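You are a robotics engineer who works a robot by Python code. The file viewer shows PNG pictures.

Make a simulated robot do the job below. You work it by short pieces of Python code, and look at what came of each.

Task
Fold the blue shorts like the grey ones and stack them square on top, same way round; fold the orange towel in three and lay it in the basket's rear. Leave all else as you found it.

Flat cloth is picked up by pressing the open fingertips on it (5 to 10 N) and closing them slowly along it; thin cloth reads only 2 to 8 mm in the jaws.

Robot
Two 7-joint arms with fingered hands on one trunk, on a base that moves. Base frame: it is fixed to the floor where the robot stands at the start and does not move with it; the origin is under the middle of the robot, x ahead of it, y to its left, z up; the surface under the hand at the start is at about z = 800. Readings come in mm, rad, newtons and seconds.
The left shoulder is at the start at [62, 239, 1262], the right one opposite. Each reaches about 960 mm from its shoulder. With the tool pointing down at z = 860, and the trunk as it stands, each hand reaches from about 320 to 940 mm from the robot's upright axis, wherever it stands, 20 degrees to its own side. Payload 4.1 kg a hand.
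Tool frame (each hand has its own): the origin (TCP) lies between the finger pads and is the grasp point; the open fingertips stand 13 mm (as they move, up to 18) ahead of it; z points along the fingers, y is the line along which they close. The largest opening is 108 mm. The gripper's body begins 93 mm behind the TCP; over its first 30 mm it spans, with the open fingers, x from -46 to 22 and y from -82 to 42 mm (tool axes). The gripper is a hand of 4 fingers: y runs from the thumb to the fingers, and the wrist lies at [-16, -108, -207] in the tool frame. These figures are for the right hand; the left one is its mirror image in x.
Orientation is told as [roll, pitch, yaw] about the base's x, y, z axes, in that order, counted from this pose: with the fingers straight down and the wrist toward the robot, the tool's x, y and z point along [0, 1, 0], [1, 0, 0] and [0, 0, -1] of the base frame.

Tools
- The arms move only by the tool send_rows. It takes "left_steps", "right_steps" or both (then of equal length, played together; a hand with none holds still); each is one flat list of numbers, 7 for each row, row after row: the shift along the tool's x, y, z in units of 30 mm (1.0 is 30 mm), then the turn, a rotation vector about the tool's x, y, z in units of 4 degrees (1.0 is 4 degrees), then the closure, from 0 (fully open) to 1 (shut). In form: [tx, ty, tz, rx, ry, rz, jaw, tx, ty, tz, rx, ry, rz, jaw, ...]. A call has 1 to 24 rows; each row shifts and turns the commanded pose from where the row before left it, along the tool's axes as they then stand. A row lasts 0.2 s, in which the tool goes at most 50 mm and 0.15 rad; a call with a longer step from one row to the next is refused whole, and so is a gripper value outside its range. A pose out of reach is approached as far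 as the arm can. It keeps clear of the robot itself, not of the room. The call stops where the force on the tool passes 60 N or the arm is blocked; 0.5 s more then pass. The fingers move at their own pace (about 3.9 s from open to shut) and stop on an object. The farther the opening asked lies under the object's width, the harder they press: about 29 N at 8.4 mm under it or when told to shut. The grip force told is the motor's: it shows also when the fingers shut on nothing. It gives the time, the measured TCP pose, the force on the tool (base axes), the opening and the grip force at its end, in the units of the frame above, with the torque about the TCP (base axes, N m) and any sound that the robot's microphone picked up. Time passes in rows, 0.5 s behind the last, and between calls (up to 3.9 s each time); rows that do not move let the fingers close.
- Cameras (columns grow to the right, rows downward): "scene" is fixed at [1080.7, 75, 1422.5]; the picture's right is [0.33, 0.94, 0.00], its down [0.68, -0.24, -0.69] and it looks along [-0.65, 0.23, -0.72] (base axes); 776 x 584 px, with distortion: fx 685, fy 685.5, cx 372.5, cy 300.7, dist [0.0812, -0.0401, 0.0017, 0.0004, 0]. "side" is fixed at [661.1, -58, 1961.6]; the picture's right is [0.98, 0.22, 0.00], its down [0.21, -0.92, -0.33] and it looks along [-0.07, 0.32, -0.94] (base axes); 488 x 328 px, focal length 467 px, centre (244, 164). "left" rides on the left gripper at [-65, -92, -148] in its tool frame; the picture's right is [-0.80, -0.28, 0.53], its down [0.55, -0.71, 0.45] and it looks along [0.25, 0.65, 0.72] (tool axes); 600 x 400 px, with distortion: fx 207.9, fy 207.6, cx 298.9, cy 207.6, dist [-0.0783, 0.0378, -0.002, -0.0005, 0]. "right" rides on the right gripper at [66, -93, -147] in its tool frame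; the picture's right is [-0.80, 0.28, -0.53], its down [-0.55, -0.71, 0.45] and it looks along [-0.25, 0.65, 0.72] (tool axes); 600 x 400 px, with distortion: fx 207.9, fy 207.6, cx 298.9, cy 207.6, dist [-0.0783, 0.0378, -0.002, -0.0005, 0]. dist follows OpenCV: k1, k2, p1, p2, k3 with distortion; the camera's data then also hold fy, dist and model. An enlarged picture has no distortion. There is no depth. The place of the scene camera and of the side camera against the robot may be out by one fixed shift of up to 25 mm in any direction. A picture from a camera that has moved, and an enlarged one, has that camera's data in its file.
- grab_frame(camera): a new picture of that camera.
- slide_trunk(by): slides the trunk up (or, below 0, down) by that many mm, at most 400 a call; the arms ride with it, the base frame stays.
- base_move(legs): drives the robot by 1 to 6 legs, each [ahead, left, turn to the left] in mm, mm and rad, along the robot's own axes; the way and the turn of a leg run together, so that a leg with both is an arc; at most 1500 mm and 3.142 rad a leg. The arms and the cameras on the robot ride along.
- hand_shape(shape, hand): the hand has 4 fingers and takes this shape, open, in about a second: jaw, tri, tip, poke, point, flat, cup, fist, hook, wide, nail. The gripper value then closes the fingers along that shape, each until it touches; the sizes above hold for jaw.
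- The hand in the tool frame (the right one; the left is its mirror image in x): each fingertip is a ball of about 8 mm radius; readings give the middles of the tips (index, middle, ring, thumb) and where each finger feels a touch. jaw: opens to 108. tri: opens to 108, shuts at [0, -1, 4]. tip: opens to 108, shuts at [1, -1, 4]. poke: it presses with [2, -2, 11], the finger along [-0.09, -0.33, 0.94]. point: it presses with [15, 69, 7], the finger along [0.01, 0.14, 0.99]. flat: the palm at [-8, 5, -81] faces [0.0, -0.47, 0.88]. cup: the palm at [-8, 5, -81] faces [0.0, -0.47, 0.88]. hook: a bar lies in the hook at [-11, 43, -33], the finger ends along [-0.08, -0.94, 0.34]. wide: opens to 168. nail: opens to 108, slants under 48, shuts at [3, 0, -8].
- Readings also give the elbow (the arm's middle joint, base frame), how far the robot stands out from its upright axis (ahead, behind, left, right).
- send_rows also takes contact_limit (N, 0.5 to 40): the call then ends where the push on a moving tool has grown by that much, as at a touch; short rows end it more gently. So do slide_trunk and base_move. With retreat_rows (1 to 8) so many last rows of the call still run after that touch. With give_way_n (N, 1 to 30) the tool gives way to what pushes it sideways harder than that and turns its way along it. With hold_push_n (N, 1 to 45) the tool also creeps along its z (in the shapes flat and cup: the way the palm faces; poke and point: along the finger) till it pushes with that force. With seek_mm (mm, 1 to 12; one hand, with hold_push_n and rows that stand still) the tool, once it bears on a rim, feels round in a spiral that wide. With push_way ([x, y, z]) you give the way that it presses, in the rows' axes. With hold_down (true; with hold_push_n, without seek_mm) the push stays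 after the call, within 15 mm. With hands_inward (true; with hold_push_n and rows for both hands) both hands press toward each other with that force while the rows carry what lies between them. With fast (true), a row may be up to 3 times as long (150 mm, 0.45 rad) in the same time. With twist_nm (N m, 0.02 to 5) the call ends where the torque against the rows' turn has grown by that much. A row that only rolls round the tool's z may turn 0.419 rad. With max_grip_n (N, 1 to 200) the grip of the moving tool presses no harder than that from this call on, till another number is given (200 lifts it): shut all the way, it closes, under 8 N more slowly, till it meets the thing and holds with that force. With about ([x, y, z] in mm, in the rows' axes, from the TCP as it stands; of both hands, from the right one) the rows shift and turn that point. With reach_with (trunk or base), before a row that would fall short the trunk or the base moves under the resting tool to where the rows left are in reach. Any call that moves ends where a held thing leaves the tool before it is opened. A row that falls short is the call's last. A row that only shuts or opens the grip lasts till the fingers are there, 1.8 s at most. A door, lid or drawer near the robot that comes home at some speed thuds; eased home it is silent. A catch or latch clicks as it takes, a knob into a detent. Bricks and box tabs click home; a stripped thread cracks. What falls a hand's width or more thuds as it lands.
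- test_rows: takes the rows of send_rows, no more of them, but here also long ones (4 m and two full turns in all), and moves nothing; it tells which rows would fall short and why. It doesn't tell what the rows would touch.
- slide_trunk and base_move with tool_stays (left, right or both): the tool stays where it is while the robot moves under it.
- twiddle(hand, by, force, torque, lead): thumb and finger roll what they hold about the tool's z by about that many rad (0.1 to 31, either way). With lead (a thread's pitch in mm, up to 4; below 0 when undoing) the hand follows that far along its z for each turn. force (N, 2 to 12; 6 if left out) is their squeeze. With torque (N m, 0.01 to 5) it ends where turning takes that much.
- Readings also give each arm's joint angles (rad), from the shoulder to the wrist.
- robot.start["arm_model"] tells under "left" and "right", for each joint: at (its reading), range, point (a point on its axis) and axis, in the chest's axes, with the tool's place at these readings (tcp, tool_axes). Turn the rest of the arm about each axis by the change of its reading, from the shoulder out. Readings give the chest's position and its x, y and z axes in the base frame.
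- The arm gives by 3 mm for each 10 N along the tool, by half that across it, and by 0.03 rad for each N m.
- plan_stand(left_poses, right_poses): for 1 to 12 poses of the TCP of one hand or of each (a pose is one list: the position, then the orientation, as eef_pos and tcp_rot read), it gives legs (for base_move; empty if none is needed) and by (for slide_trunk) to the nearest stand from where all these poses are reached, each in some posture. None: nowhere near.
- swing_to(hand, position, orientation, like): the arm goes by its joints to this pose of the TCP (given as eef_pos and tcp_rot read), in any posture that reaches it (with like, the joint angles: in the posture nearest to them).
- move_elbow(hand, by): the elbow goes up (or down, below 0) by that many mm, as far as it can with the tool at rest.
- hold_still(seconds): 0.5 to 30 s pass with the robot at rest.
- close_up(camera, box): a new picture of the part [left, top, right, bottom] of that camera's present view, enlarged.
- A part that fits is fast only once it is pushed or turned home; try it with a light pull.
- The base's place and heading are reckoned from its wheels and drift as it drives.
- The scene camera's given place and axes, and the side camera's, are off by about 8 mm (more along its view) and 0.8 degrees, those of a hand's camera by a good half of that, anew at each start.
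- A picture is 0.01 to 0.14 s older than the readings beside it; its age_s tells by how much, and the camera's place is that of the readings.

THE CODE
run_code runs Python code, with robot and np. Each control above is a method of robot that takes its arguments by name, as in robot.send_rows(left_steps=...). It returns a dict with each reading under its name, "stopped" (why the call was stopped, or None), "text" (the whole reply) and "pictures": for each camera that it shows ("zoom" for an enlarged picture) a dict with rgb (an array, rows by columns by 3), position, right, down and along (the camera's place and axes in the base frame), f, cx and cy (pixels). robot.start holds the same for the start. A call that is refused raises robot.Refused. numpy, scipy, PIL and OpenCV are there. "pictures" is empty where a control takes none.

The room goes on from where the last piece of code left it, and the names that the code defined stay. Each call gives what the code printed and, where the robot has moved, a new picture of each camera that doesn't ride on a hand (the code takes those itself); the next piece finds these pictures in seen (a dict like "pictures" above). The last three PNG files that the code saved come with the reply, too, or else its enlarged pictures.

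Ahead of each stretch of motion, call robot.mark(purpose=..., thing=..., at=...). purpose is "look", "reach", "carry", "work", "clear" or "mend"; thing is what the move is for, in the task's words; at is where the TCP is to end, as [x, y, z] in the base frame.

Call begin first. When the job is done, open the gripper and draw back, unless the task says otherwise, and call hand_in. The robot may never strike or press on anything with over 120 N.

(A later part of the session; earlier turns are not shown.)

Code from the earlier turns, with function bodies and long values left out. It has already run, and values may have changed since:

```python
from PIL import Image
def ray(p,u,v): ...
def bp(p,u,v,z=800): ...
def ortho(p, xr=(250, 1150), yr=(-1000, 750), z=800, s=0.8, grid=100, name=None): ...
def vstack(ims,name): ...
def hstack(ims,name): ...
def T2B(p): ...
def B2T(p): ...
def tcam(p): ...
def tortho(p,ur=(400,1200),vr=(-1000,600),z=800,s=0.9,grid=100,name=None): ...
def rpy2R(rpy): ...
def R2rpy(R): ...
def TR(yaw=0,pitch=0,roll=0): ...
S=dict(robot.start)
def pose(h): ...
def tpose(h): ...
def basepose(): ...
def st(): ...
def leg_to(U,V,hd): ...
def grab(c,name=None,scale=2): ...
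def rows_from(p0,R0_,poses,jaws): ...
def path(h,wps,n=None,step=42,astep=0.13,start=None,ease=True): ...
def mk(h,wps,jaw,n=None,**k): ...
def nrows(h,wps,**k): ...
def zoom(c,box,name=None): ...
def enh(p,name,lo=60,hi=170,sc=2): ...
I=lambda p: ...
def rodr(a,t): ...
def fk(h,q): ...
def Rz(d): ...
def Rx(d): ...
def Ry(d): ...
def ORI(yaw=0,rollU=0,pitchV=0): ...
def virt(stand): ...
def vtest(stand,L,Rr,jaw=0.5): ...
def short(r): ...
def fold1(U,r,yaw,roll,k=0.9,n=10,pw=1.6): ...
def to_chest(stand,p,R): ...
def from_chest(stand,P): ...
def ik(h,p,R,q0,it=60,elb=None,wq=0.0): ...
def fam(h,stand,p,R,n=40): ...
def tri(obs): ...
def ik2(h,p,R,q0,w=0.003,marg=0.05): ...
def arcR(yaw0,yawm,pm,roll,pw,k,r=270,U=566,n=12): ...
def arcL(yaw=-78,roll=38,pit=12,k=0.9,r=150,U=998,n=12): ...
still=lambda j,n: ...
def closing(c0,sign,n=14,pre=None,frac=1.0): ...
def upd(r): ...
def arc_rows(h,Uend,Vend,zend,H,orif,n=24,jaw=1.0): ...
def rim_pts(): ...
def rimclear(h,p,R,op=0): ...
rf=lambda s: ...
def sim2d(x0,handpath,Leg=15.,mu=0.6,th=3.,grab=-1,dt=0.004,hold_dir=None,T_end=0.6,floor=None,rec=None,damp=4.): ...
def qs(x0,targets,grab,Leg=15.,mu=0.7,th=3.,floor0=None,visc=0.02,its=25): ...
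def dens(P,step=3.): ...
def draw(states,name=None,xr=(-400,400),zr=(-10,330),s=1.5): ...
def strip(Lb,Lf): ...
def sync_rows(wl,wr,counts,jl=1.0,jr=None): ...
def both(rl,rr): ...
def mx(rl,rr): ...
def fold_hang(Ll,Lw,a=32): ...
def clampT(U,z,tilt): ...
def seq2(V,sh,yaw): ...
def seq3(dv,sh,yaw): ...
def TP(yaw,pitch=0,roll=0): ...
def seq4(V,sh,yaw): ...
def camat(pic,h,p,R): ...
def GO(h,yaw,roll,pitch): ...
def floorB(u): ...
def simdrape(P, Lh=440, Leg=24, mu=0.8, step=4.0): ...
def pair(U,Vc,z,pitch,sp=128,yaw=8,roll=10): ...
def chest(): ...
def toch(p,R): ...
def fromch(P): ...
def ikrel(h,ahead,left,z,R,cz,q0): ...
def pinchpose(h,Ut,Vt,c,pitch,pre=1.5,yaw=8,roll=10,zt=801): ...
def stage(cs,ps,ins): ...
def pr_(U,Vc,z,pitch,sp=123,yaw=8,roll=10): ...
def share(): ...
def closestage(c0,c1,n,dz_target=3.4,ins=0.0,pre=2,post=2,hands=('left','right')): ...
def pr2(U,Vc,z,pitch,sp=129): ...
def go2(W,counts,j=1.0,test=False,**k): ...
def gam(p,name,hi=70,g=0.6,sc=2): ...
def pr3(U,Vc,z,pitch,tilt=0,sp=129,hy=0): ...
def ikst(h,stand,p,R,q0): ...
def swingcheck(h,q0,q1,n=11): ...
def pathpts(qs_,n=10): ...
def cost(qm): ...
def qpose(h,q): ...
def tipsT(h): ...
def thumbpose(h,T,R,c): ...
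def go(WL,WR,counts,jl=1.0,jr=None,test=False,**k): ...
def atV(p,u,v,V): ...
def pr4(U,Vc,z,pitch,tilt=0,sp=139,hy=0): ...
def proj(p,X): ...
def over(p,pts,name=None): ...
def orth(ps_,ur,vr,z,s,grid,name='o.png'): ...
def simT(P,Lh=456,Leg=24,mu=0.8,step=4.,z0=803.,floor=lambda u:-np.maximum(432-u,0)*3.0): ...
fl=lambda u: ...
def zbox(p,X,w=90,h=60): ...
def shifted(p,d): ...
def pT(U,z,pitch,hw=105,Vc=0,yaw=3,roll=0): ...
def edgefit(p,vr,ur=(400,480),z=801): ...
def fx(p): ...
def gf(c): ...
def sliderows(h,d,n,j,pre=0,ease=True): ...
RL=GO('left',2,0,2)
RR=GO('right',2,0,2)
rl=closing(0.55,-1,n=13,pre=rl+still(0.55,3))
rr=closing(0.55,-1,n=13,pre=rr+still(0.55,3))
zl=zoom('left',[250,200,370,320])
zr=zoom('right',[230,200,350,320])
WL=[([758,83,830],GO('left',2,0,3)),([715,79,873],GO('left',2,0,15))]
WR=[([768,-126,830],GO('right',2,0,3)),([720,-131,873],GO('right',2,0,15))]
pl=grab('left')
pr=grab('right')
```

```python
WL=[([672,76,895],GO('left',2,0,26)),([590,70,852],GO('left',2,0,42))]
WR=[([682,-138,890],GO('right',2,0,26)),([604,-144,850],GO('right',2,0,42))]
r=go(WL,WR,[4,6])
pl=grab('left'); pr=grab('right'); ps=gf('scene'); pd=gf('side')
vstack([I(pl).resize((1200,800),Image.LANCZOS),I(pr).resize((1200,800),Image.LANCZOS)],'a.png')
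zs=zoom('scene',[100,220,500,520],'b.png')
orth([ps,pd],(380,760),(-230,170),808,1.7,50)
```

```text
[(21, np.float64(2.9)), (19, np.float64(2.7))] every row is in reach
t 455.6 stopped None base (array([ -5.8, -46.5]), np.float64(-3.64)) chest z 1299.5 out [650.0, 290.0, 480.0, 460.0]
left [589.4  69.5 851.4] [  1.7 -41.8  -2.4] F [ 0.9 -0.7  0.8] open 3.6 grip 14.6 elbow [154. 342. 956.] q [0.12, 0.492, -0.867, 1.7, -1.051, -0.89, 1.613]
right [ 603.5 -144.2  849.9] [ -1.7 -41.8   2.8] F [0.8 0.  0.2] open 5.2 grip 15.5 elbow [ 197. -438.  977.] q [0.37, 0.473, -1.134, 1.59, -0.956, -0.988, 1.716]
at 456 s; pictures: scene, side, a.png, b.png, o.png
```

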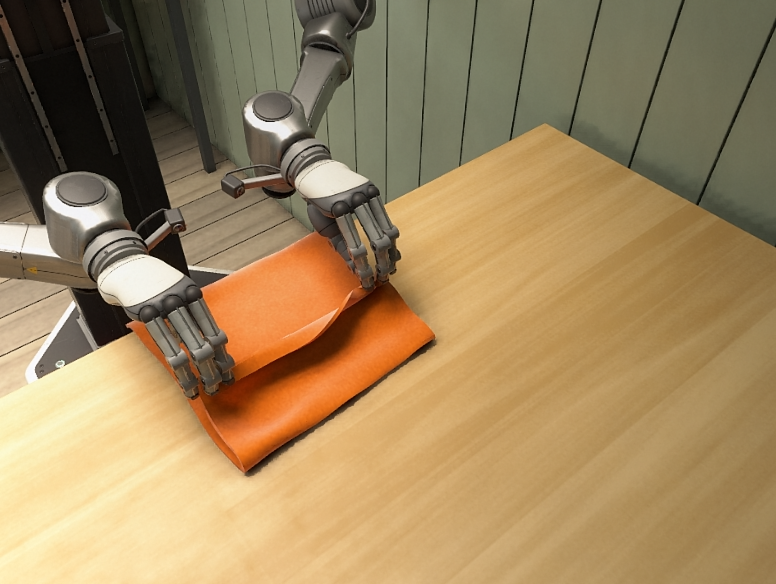

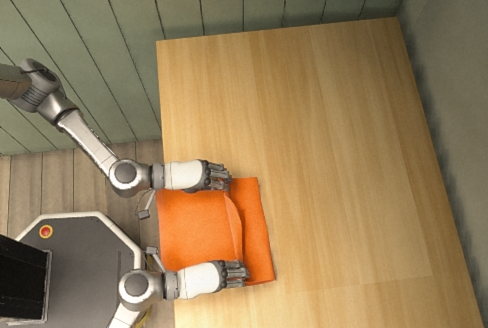

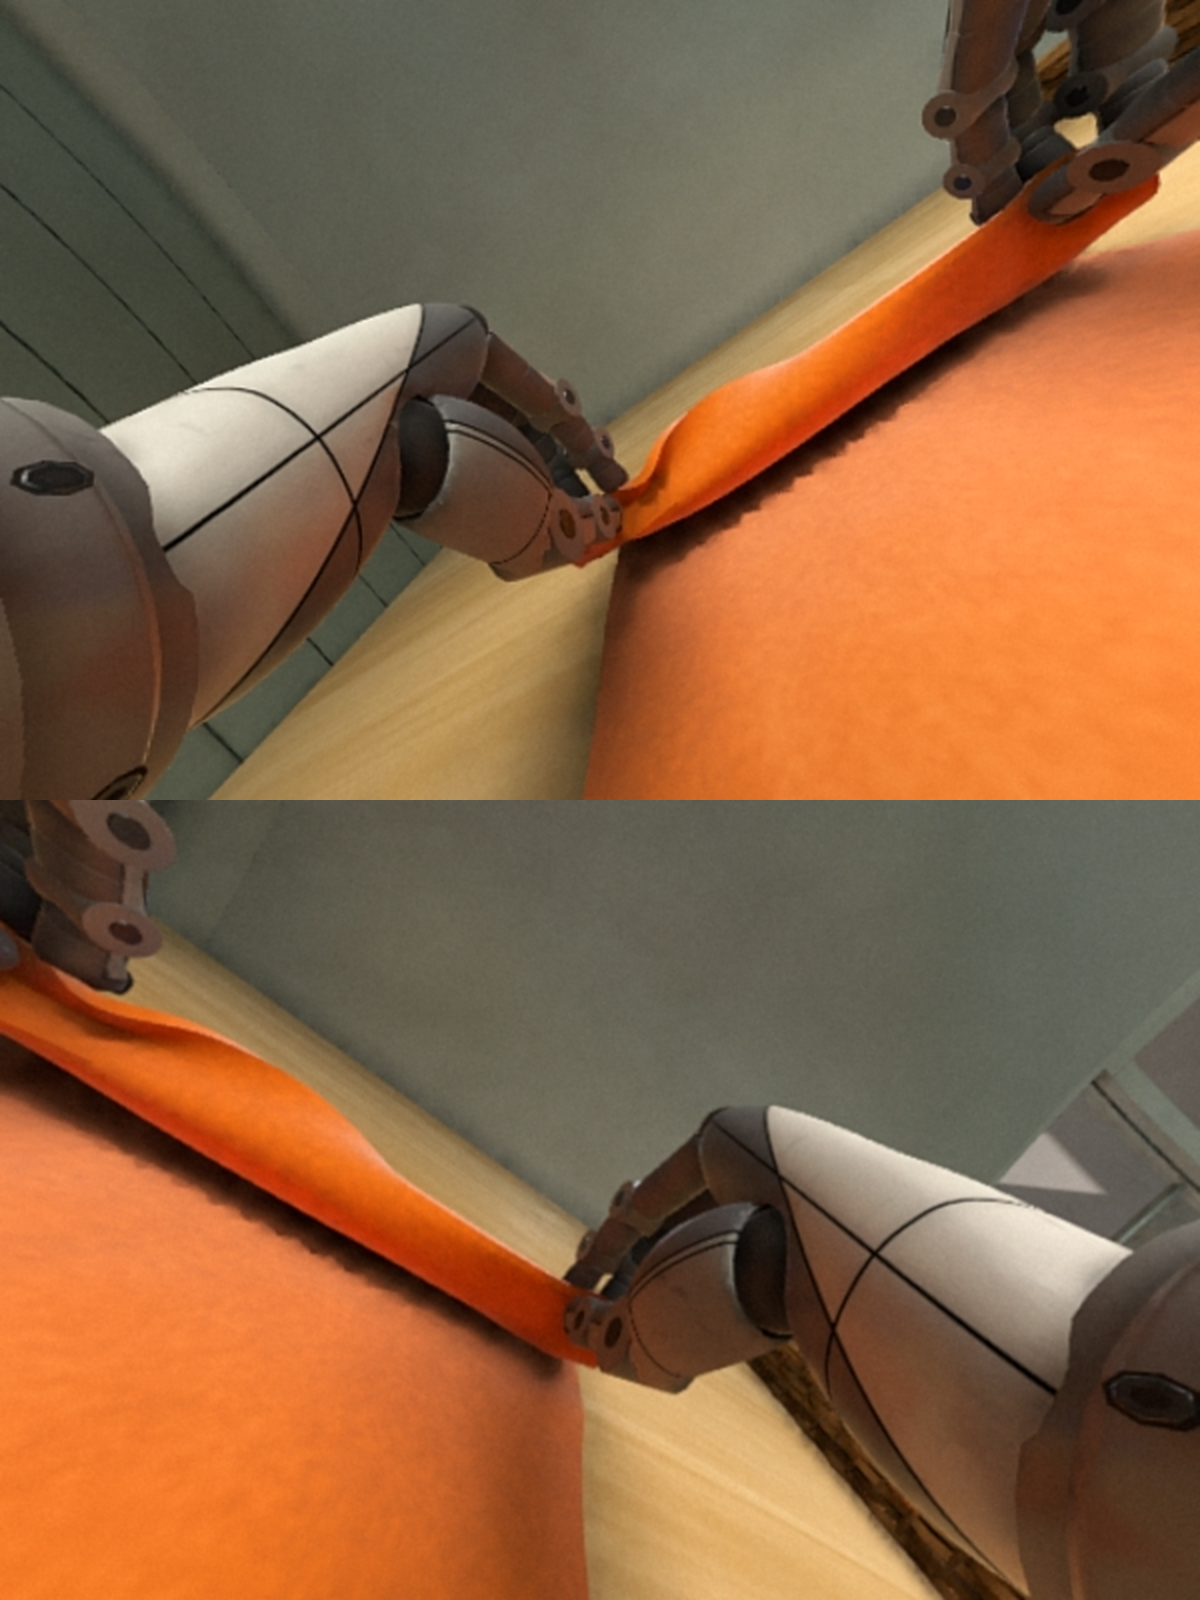

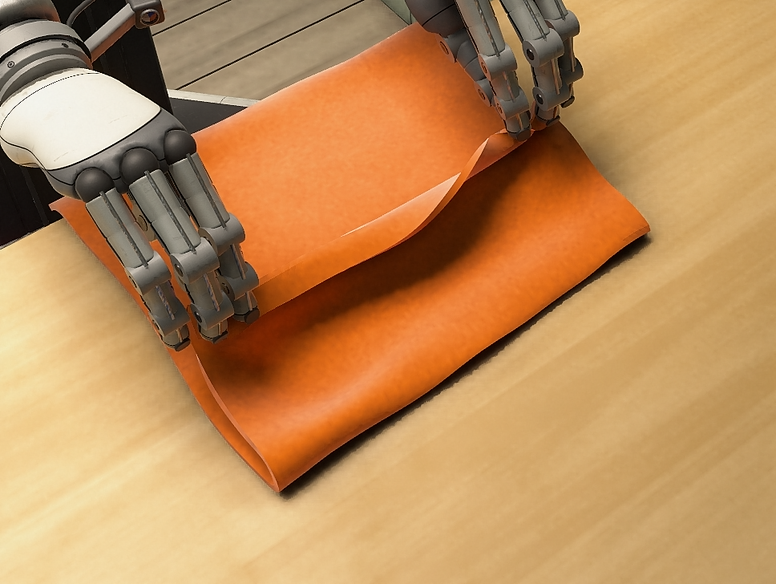

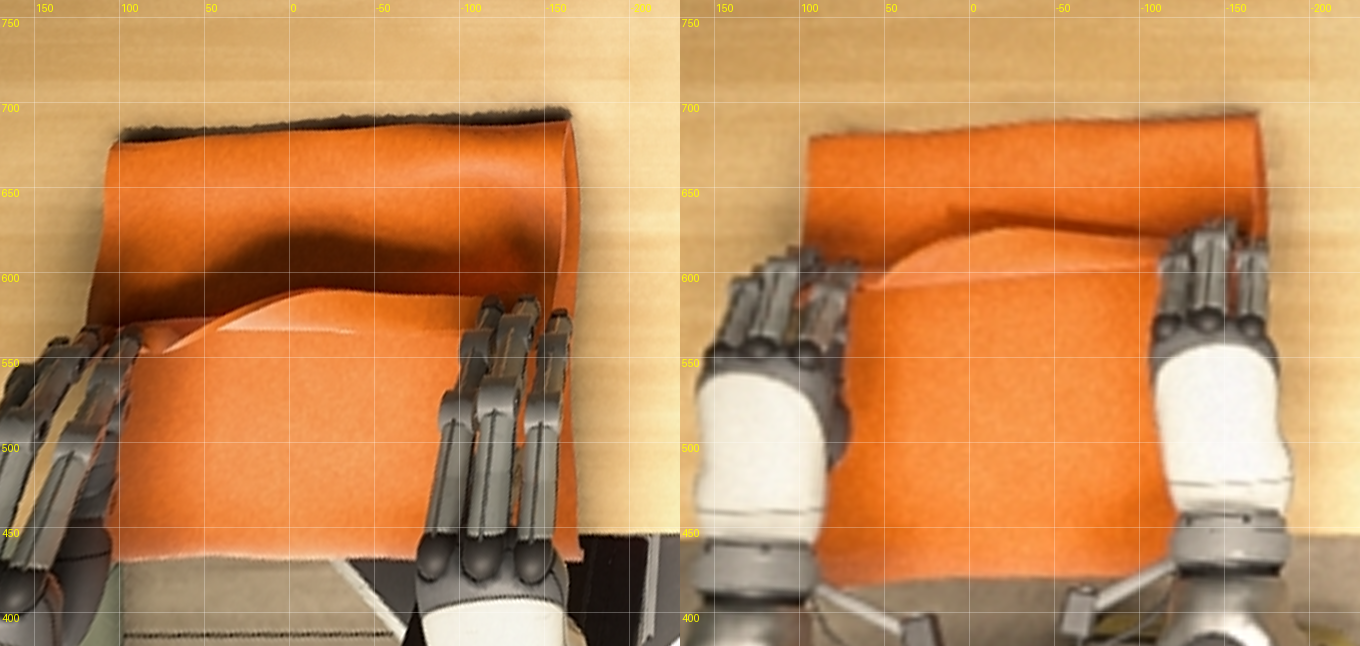

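```python
WL=[([561,70,828],GO('left',2,0,49))]
WR=[([569,-144,828],GO('right',2,0,49))]
r=go(WL,WR,[4])
ps=gf('scene'); pd=gf('side')
zs=zoom('scene',[100,220,500,520],'b.png')
orth([ps,pd],(380,760),(-230,170),808,1.7,50)
```

```text
[(9, np.float64(1.8)), (10, np.float64(1.8))] every row is in reach
t 457.0 stopped None base (array([ -5.8, -46.5]), np.float64(-3.64)) chest z 1299.5 out [610.0, 290.0, 480.0, 460.0]
left [560.5  69.8 828.8] [  2.  -49.3  -3. ] F [-1.1 -0.7  2. ] open 3.6 grip 15.0 elbow [130. 345. 953.] q [0.065, 0.496, -0.897, 1.592, -1.381, -0.897, 1.908]
right [ 568.9 -144.3  828.1] [ -2.  -48.7   3.1] F [ 0.4 -0.3 -0.6] open 5.3 grip 14.2 elbow [ 170. -438.  966.] q [0.3, 0.471, -1.169, 1.511, -1.232, -1.016, 1.925]
at 457 s; pictures: scene, side, b.png, o.png
```

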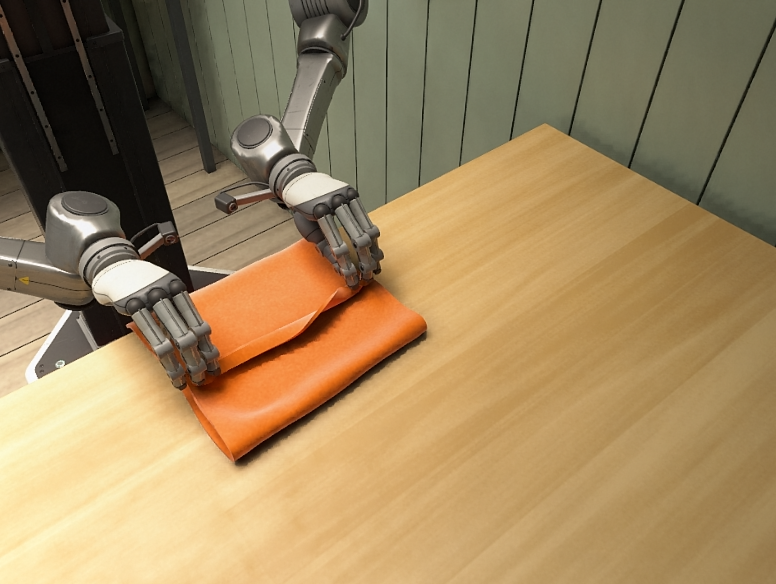

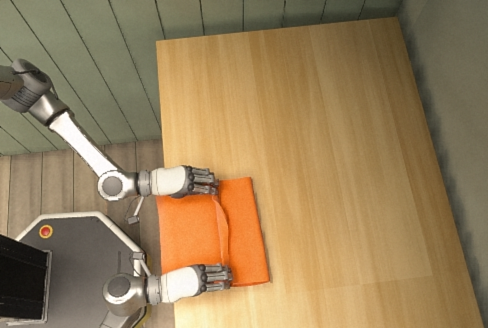

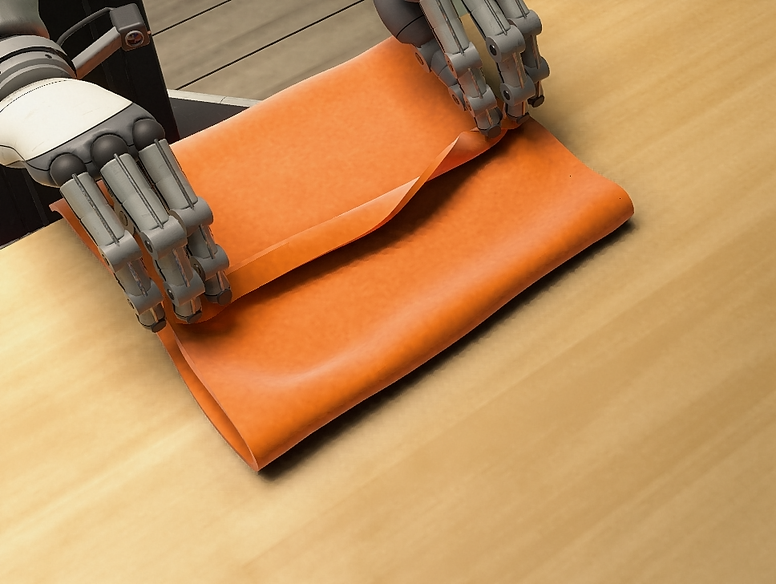

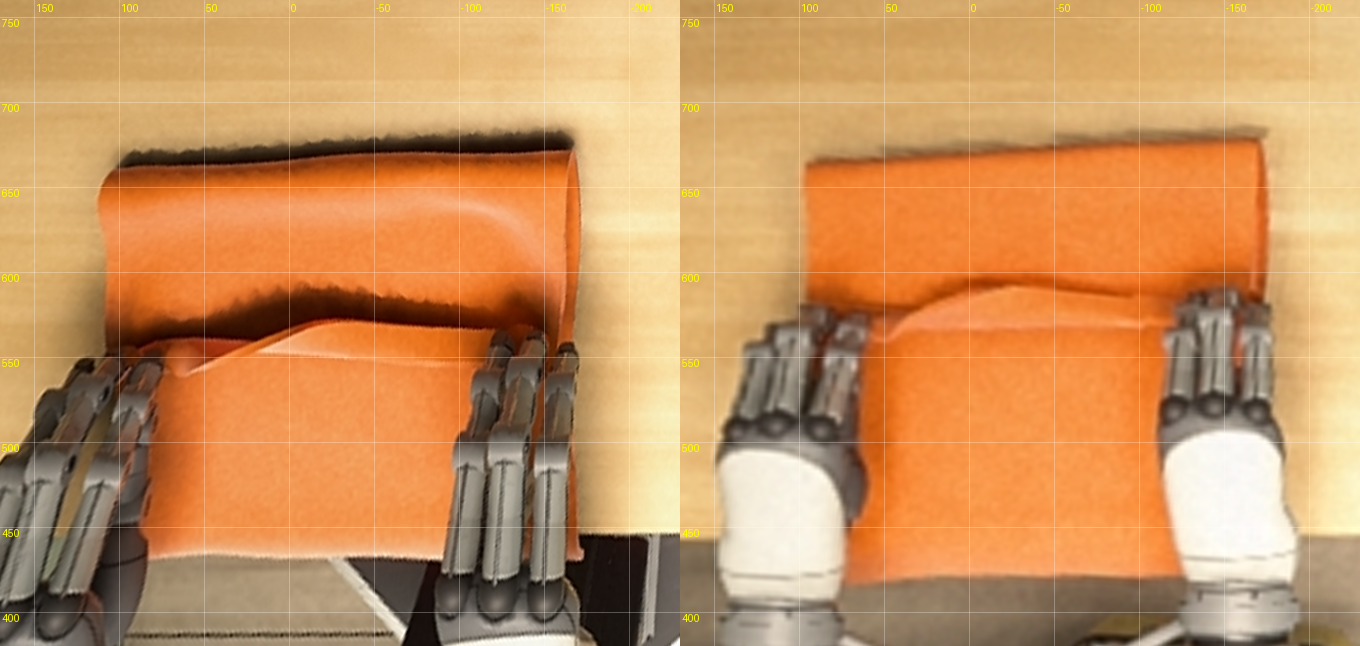

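```python
robot.mark(purpose='clear',thing='orange towel',at=T2B([470,70,868]).tolist())
WL=[([560,70,836],GO('left',2,0,49)),([520,71,842],GO('left',2,0,49)),([465,72,868],GO('left',2,0,50))]
WR=[([567,-144,836],GO('right',2,0,49)),([524,-143,842],GO('right',2,0,49)),([468,-141,868],GO('right',2,0,50))]
r=go(WL,WR,[5,4,4],jl=[0.97,0.78,0.72,0.55],jr=[0.95,0.78,0.72,0.55])
pl=grab('left'); pr=grab('right'); ps=gf('scene'); pd=gf('side')
vstack([I(pl).resize((1200,800),Image.LANCZOS),I(pr).resize((1200,800),Image.LANCZOS)],'a.png')
zs=zoom('scene',[100,220,500,520],'b.png')
orth([ps,pd],(380,760),(-230,170),808,1.7,50)
```

```text
[(18, np.float64(0.3)), (18, np.float64(0.3))] every row is in reach
t 460.7 stopped None base (array([ -5.8, -46.5]), np.float64(-3.64)) chest z 1299.3 out [520.0, 290.0, 500.0, 480.0]
left [465.4  72.6 867. ] [  2.9 -49.6  -3.5] F [-1.9  0.9  0.9] open 46.0 grip 0.0 elbow [ 61. 371. 962.] q [-0.108, 0.56, -0.951, 1.862, -1.421, -0.997, 1.777]
right [ 468.7 -140.5  867.9] [ -3.  -49.9   3.4] F [ 1.6 -1.6 -0.8] open 48.2 grip 0.0 elbow [ 107. -461.  961.] q [0.148, 0.534, -1.232, 1.798, -1.3, -1.159, 1.766]
at 461 s; pictures: scene, side, a.png, b.png, o.png
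```

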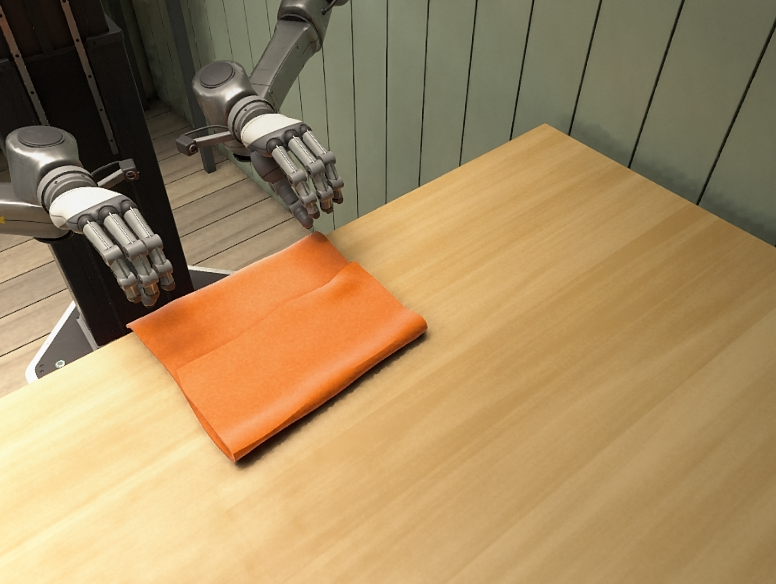

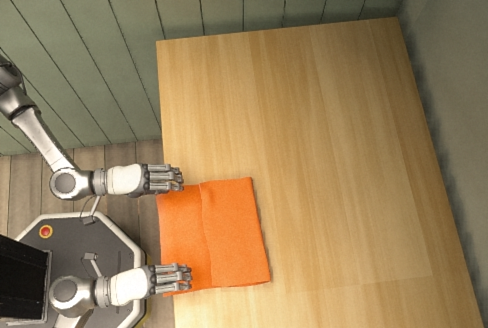

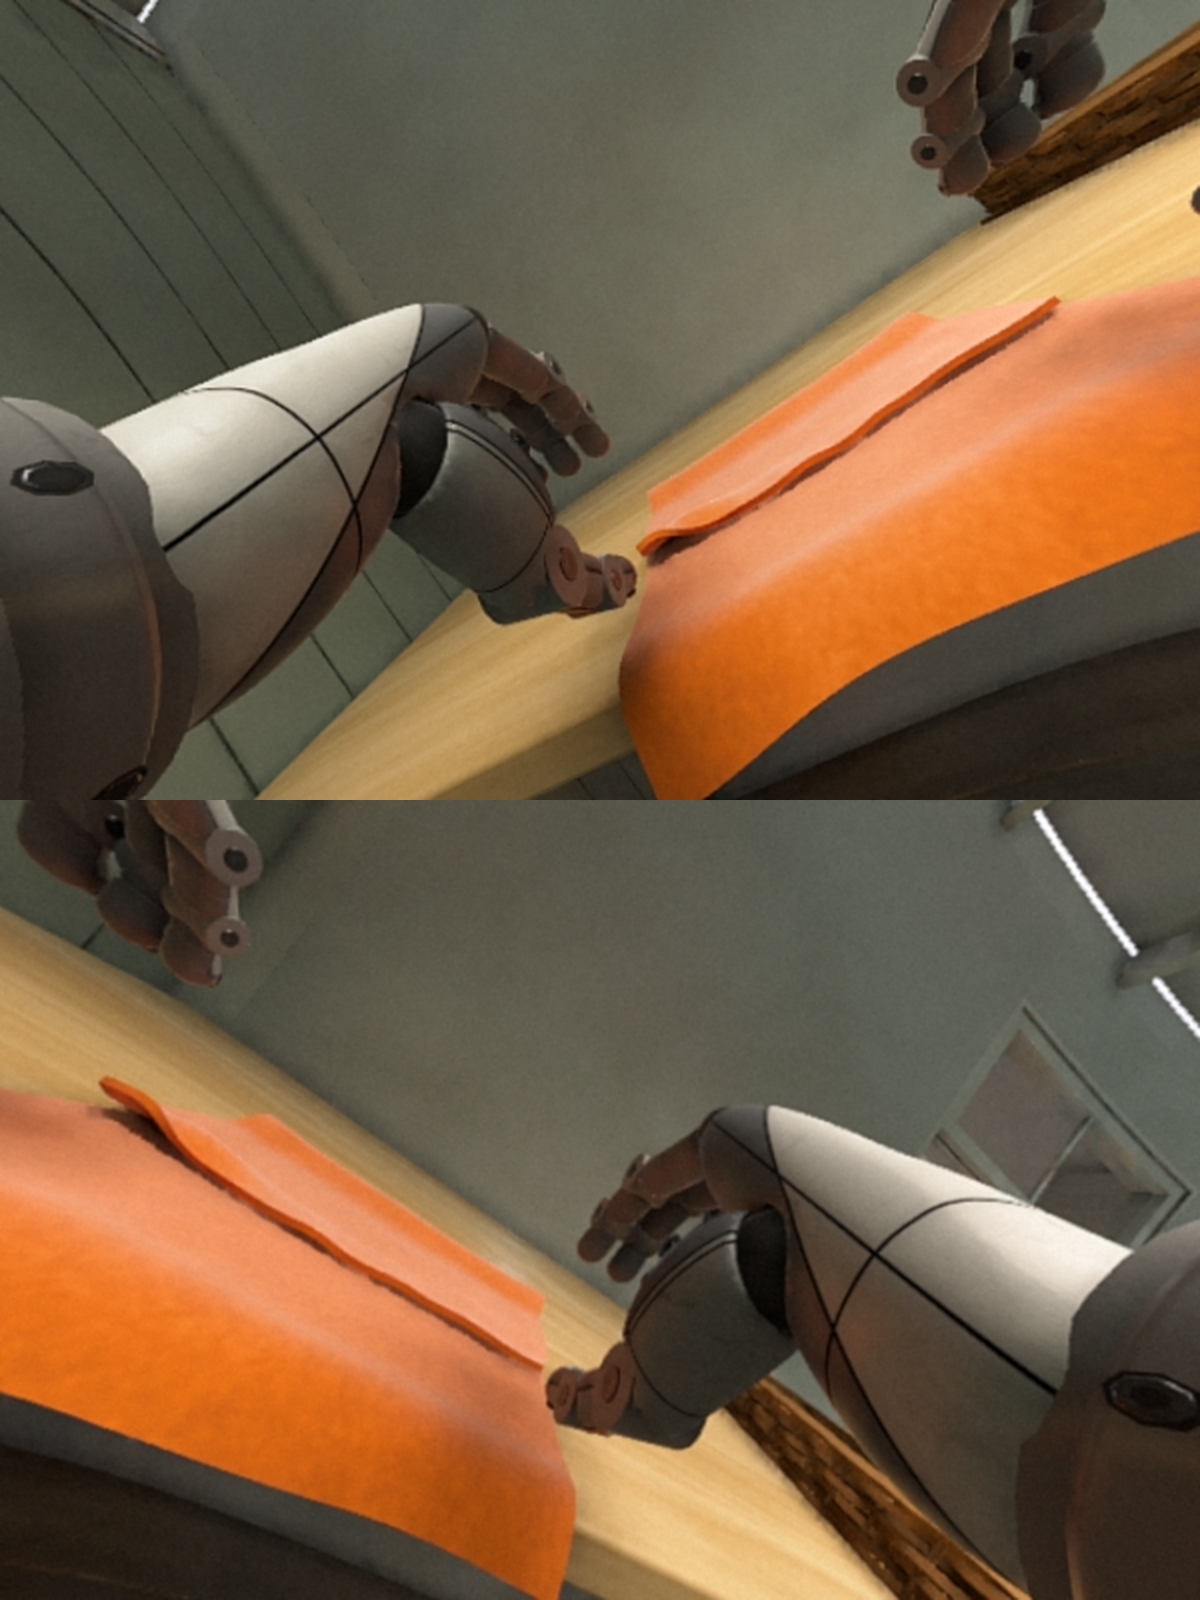

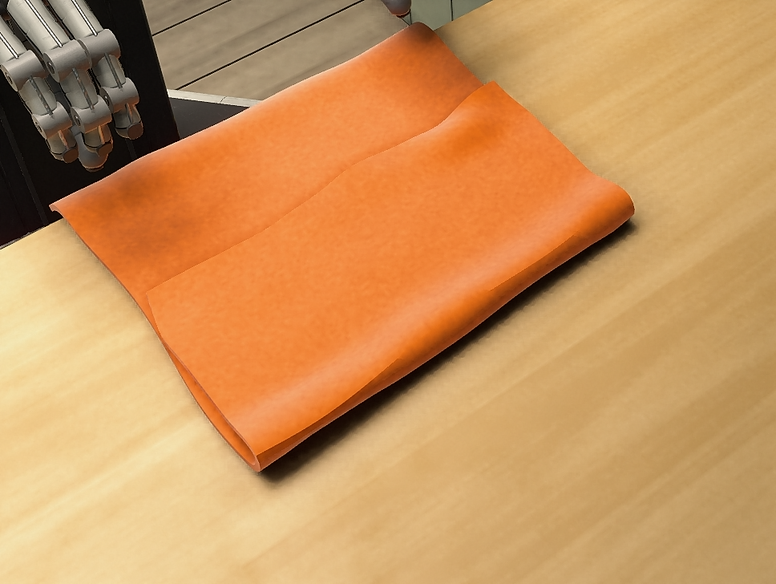

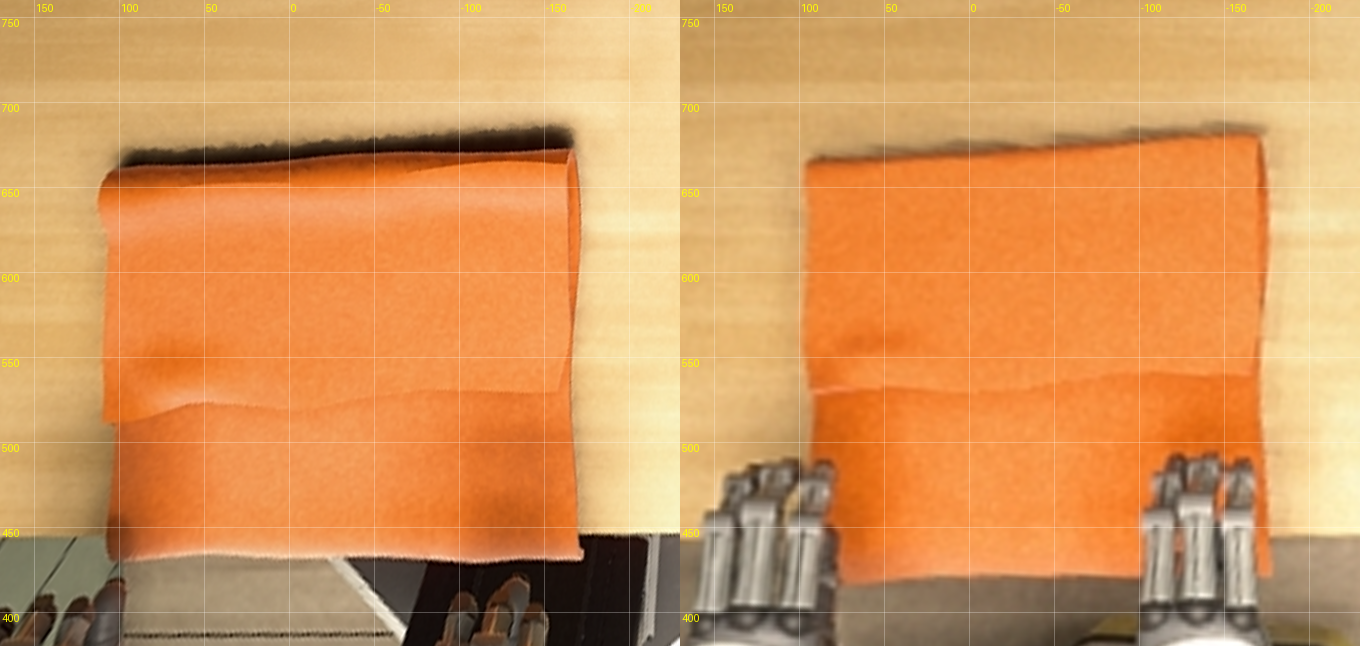

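```python
def atU(p,u,v,U):
    d=B2T(ray(p,u,v)); o=B2T(p['position']); return (o+d*(U-o[0])/d[0]).round()
print(B2T(pl['position']).round(),B2T(pr['position']).round(),B2T(pd['position']).round())
for U in (405,415,425):
    print(U,[atU(pl,u/2,v/2,U).tolist() for u,v in [(705,799),(800,712),(900,655),(1000,610),(1199,532)]],[atU(pr,u/2,(v-800)/2,U).tolist() for u,v in [(0,1393),(200,1455),(400,1520),(530,1599)]])
# table's top and lower front edge
print([B2T(bp(pl,u/2,v/2,801)).round().tolist() for u,v in [(430,795),(520,752),(615,708)]],[B2T(bp(pr,u/2,(v-800)/2,801)).round().tolist() for u,v in [(580,1518),(650,1555),(720,1592)]])
# side edge profile
print([atV(pr,u/2,(v-800)/2,-170).tolist() for u,v in [(560,1440),(575,1495),(575,1530),(560,1599)]],[atV(pl,u/2,v/2,103).tolist() for u,v in [(635,620),(620,665),(625,725),(655,799)]])
zd=fx(zoom('side',[130,170,220,310],'b.png'))
orth([zd],(380,500),(-230,170),770,3,25)
```

```text
[291.  10. 890.] [295. -77. 888.] [ 605. -272. 1962.]
405 [[405.0, 80.0, 779.0], [405.0, 40.0, 792.0], [405.0, 8.0, 794.0], [405.0, -18.0, 794.0], [405.0, -58.0, 795.0]] [[405.0, -20.0, 786.0], [405.0, -58.0, 787.0], [405.0, -109.0, 792.0], [405.0, -157.0, 786.0]]
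415 [[415.0, 86.0, 769.0], [415.0, 42.0, 783.0], [415.0, 8.0, 786.0], [415.0, -21.0, 786.0], [415.0, -64.0, 786.0]] [[415.0, -15.0, 777.0], [415.0, -56.0, 778.0], [415.0, -112.0, 784.0], [415.0, -164.0, 777.0]]
425 [[425.0, 93.0, 760.0], [425.0, 45.0, 774.0], [425.0, 8.0, 777.0], [425.0, -23.0, 777.0], [425.0, -70.0, 778.0]] [[425.0, -10.0, 768.0], [425.0, -54.0, 769.0], [425.0, -114.0, 775.0], [425.0, -171.0, 768.0]]
[[434.0, 211.0, 801.0], [432.0, 155.0, 801.0], [431.0, 104.0, 801.0]] [[427.0, -170.0, 801.0], [425.0, -203.0, 801.0], [424.0, -240.0, 801.0]]
[[477.0, -170.0, 799.0], [439.0, -170.0, 801.0], [426.0, -170.0, 797.0], [411.0, -170.0, 785.0]] [[488.0, 103.0, 801.0], [450.0, 103.0, 805.0], [427.0, 103.0, 796.0], [416.0, 103.0, 775.0]]
at 461 s; pictures: b.png, o.png
```

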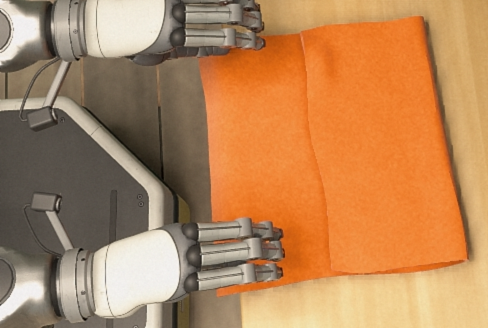

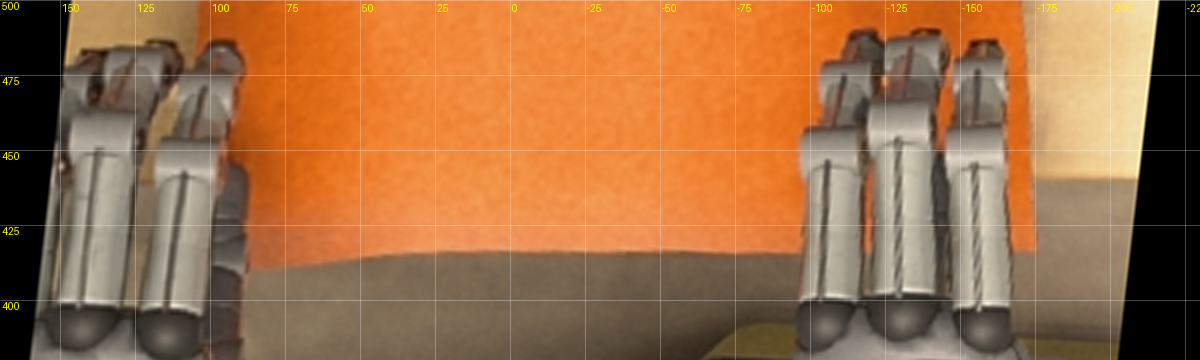

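```python
def scoop(h,V,path):
    return [thumbpose(h,[u,V,z],GO(h,2,0,pt),c) for u,z,pt,c in path]
path=[(398,822,55,0.42),(389,772,60,0.33),(403,752,62,0.33),(418,756,62,0.35),(422,796,60,0.52)]
WL=scoop('left',74,path); WR=scoop('right',-141,path)
print([w[0].round().tolist() for w in WL])
go(WL,WR,[3,3,2,2,4],jl=[0.55]+[p[3] for p in path],test=True)
for h,W in (('left',WL),('right',WR)):
    q=np.array(S[h+'_joint angles'])
    for p,R in W:
        P,Q=toch(p,R); q,e,pts=ik2(h,P,Q,q); print(p.round(),q.round(2),round(e,1),fromch(pts[3]).round(),fromch(pts[5]).round())
```

```text
[[418.0, 69.0, 856.0], [409.0, 68.0, 812.0], [421.0, 68.0, 792.0], [436.0, 68.0, 795.0], [436.0, 70.0, 827.0]]
[(21, np.float64(1.8)), (23, np.float64(1.7))] every row is in reach
[418.  69. 856.] [-0.15  0.58 -1.02  1.8  -1.63 -1.1   1.95] 0.0 [ 40. 375. 967.] [187.  89. 886.]
[409.  68. 812.] [-0.12  0.55 -1.07  1.59 -1.78 -1.2   2.16] 0.0 [ 51. 363. 960.] [175.  88. 822.]
[421.  68. 792.] [-0.08  0.52 -1.08  1.47 -1.81 -1.24  2.25] 0.0 [ 65. 352. 954.] [188.  88. 794.]
[436.  68. 795.] [-0.06  0.52 -1.07  1.47 -1.8  -1.22  2.24] 0.0 [ 74. 352. 953.] [202.  88. 797.]
[436.  70. 827.] [-0.09  0.55 -1.05  1.62 -1.73 -1.16  2.13] 0.0 [ 66. 366. 961.] [203.  90. 837.]
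[ 418. -136.  856.] [ 0.09  0.54 -1.3   1.75 -1.49 -1.24  1.89] 0.0 [  81. -462.  957.] [ 187. -156.  886.]
[ 409. -135.  812.] [ 0.1   0.49 -1.35  1.53 -1.63 -1.32  2.09] 0.0 [  85. -447.  950.] [ 176. -155.  822.]
[ 421. -135.  792.] [ 0.13  0.46 -1.35  1.41 -1.66 -1.34  2.18] 0.0 [  96. -435.  946.] [ 188. -155.  794.]
[ 436. -135.  795.] [ 0.15  0.46 -1.34  1.41 -1.64 -1.32  2.18] 0.0 [ 105. -435.  947.] [ 202. -155.  797.]
[ 436. -137.  827.] [ 0.14  0.5  -1.32  1.56 -1.58 -1.28  2.06] 0.0 [ 101. -450.  954.] [ 203. -157.  837.]
at 461 s; pictures: scene, side
```

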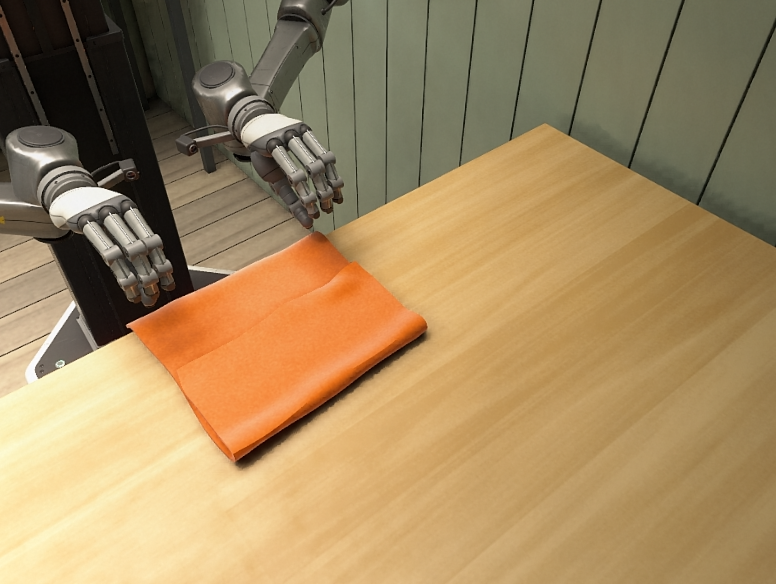

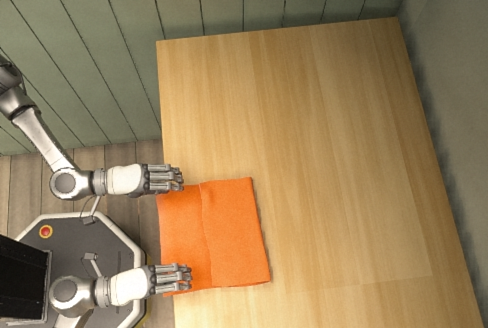

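```python
robot.mark(purpose='reach',thing='orange towel',at=T2B([428,72,806]).tolist())
r=go(WL[:3],WR[:3],[3,3,2],jl=[0.55]+[p[3] for p in path[:3]],contact_limit=None) if False else go(WL[:3],WR[:3],[3,3,2],jl=[0.55]+[p[3] for p in path[:3]])
print(tipsT('left').round(),tipsT('right').round())
pl=grab('left'); pr=grab('right')
vstack([I(pl).resize((1200,800),Image.LANCZOS),I(pr).resize((1200,800),Image.LANCZOS)],'a.png')
```

```text
[(21, np.float64(1.8)), (23, np.float64(1.7))] every row is in reach
t 462.8 stopped None base (array([ -5.8, -46.5]), np.float64(-3.64)) chest z 1299.4 out [470.0, 290.0, 480.0, 460.0]
left [422.2  67.6 792.6] [  3.7 -62.1  -4.2] F [-1.1  1.3  1.4] open 72.3 grip 0.1 elbow [ 59. 350. 952.] q [-0.103, 0.504, -1.047, 1.477, -1.847, -1.216, 2.248]
right [ 421.4 -134.2  791.8] [ -3.  -62.2   3.4] F [ 0.8 -1.6 -1.7] open 72.0 grip 0.1 elbow [  91. -432.  945.] q [0.11, 0.456, -1.328, 1.41, -1.684, -1.332, 2.19]
[[446.  57. 829.]
 [447.  75. 830.]
 [444.  93. 833.]
 [404.  74. 752.]] [[ 445. -124.  829.]
 [ 445. -142.  829.]
 [ 442. -161.  832.]
 [ 403. -141.  751.]]
at 463 s; pictures: scene, side, a.png
```

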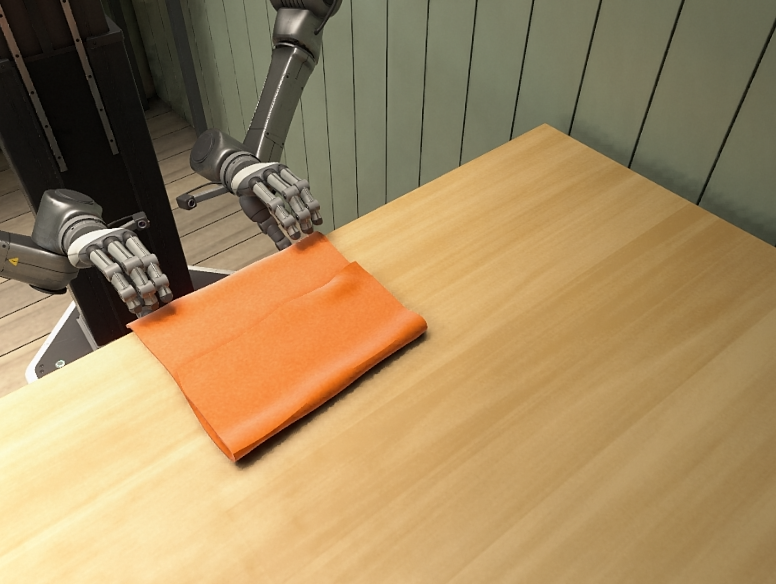

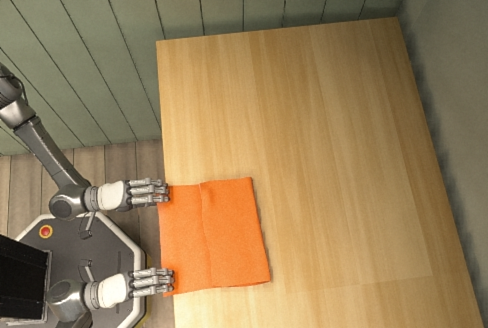

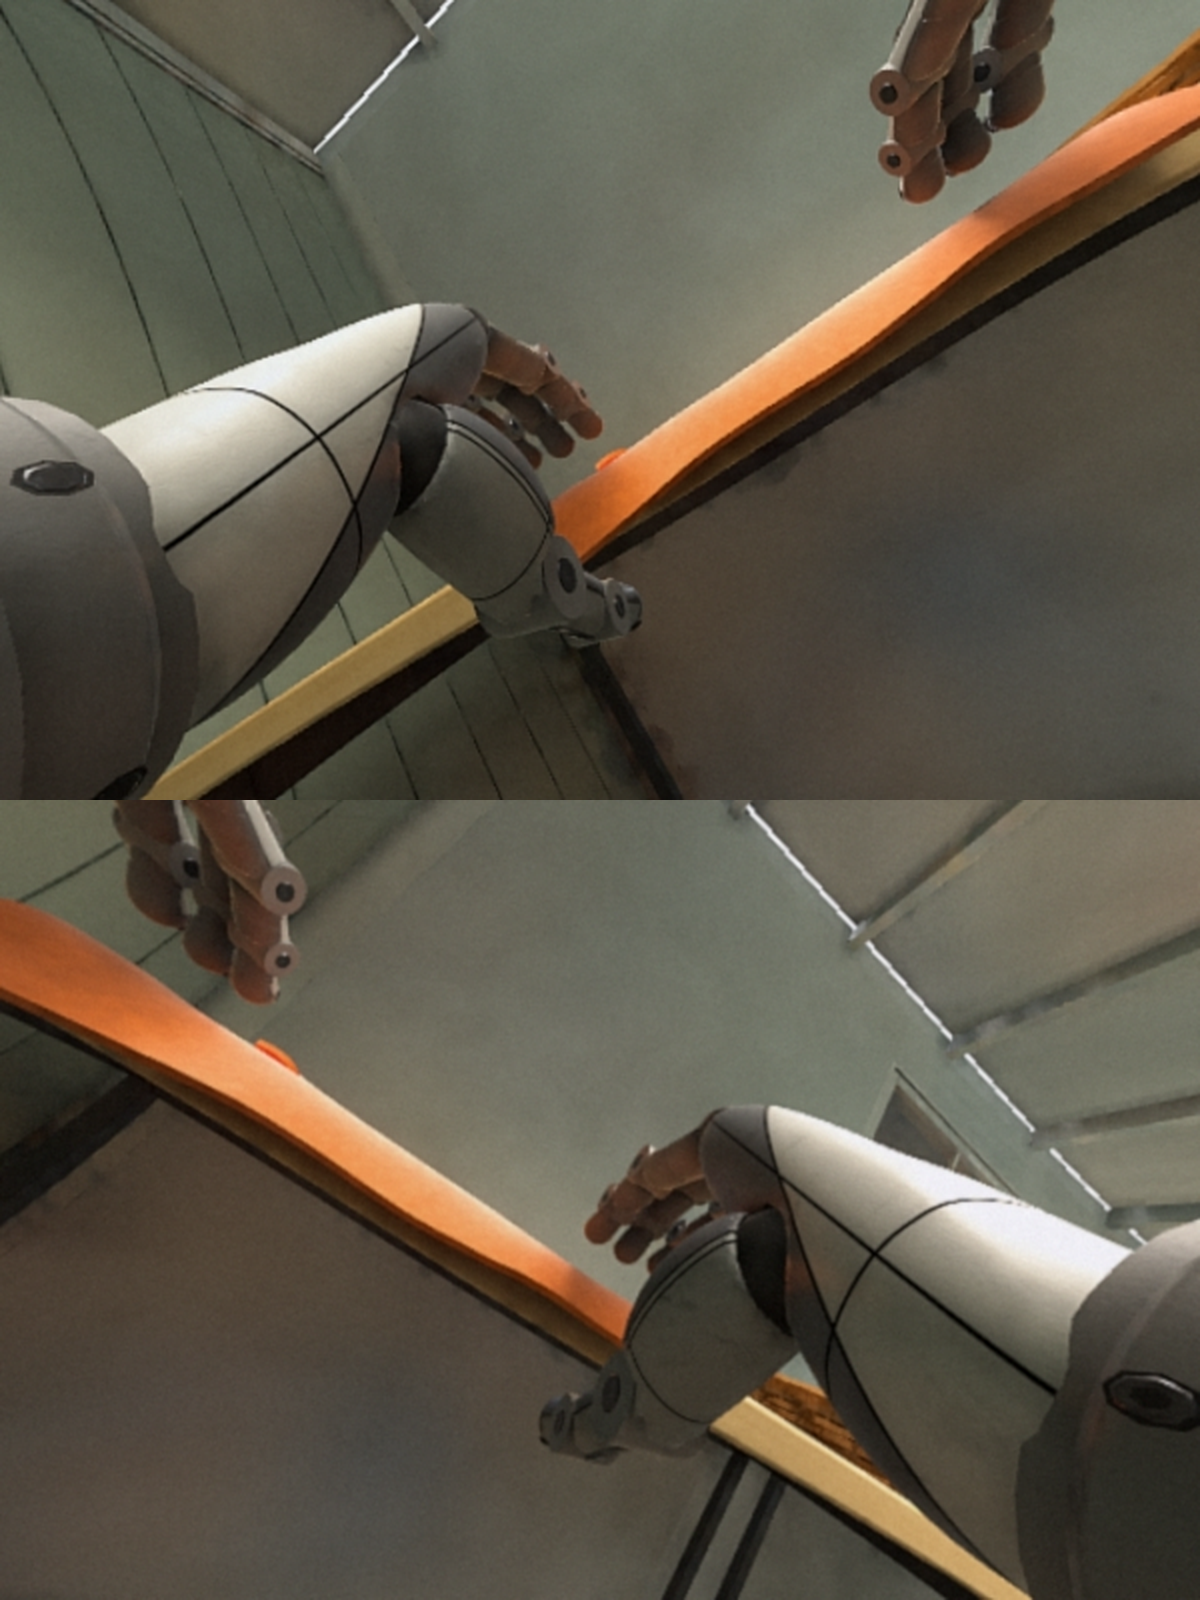

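```python
print(B2T(pl['position']).round(),B2T(pr['position']).round())
for U in (430,440):
    print('top',[atU(pl,u/2,v/2,U).tolist() for u,v in [(448,585),(270,703)]],[atU(pr,u/2,(v-800)/2,U).tolist() for u,v in [(748,1397),(910,1500)]])
    print('low',[atU(pl,u/2,v/2,U).tolist() for u,v in [(478,620),(300,738)]],[atU(pr,u/2,(v-800)/2,U).tolist() for u,v in [(712,1430),(900,1547)]])
for U in (412,):
    print('hem',[atU(pl,u/2,v/2,U).tolist() for u,v in [(590,556),(690,465),(900,320),(1060,198),(1199,118)]],[atU(pr,u/2,(v-800)/2,U).tolist() for u,v in [(0,988),(200,1095),(420,1228),(620,1345)]])
```

```text
[247.   5. 778.] [247. -71. 775.]
top [[430.0, 167.0, 798.0], [430.0, 328.0, 799.0]] [[430.0, -238.0, 790.0], [430.0, -384.0, 791.0]]
low [[430.0, 160.0, 775.0], [430.0, 313.0, 771.0]] [[430.0, -227.0, 766.0], [430.0, -388.0, 764.0]]
top [[440.0, 176.0, 800.0], [440.0, 346.0, 800.0]] [[440.0, -247.0, 791.0], [440.0, -401.0, 792.0]]
low [[440.0, 168.0, 775.0], [440.0, 330.0, 771.0]] [[440.0, -235.0, 766.0], [440.0, -406.0, 764.0]]
hem [[412.0, 80.0, 774.0], [412.0, 24.0, 783.0], [412.0, -65.0, 784.0], [412.0, -122.0, 789.0], [412.0, -150.0, 787.0]] [[412.0, 72.0, 770.0], [412.0, 25.0, 772.0], [412.0, -57.0, 775.0], [412.0, -150.0, 778.0]]
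at 463 s; pictures: none, as the robot has not moved
```

```python
path2=[(420,758,62,0.35),(423,792,61,0.5),(424,799,59,0.7),(424,800,58,0.88),(424,800,58,1.0),(424,800,58,1.0)]
WL=scoop('left',74,path2); WR=scoop('right',-141,path2)
r=go(WL,WR,[2,4,4,4,3,3],jl=[0.33]+[p[3] for p in path2],max_grip_n=12)
print(tipsT('left').round(),tipsT('right').round())
pl=grab('left'); pr=grab('right'); ps=gf('scene'); pd=gf('side')
vstack([I(pl).resize((1200,800),Image.LANCZOS),I(pr).resize((1200,800),Image.LANCZOS)],'a.png')
zs=zoom('scene',[90,190,490,490],'b.png')
```

```text
[(10, np.float64(0.5)), (11, np.float64(0.5))] every row is in reach
t 468.0 stopped None base (array([ -5.8, -46.5]), np.float64(-3.64)) chest z 1299.4 out [460.0, 290.0, 500.0, 480.0]
left [426.7  75.  807.8] [  2.9 -58.1  -3.5] F [-2.6  0.8  0.7] open 0.0 grip 11.8 elbow [ 52. 365. 959.] q [-0.124, 0.545, -1.023, 1.593, -1.758, -1.136, 2.159]
right [ 425.3 -141.8  808.5] [ -3.2 -58.    4.1] F [ 1.3 -0.9 -0.7] open 0.0 grip 12.0 elbow [  85. -450.  953.] q [0.098, 0.508, -1.302, 1.545, -1.604, -1.253, 2.091]
[[432.  66. 807.]
 [434.  85. 810.]
 [428. 103. 808.]
 [424.  74. 796.]] [[ 429. -133.  808.]
 [ 432. -152.  809.]
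 [ 427. -169.  809.]
 [ 422. -142.  796.]]
at 468 s; pictures: scene, side, a.png, b.png
```

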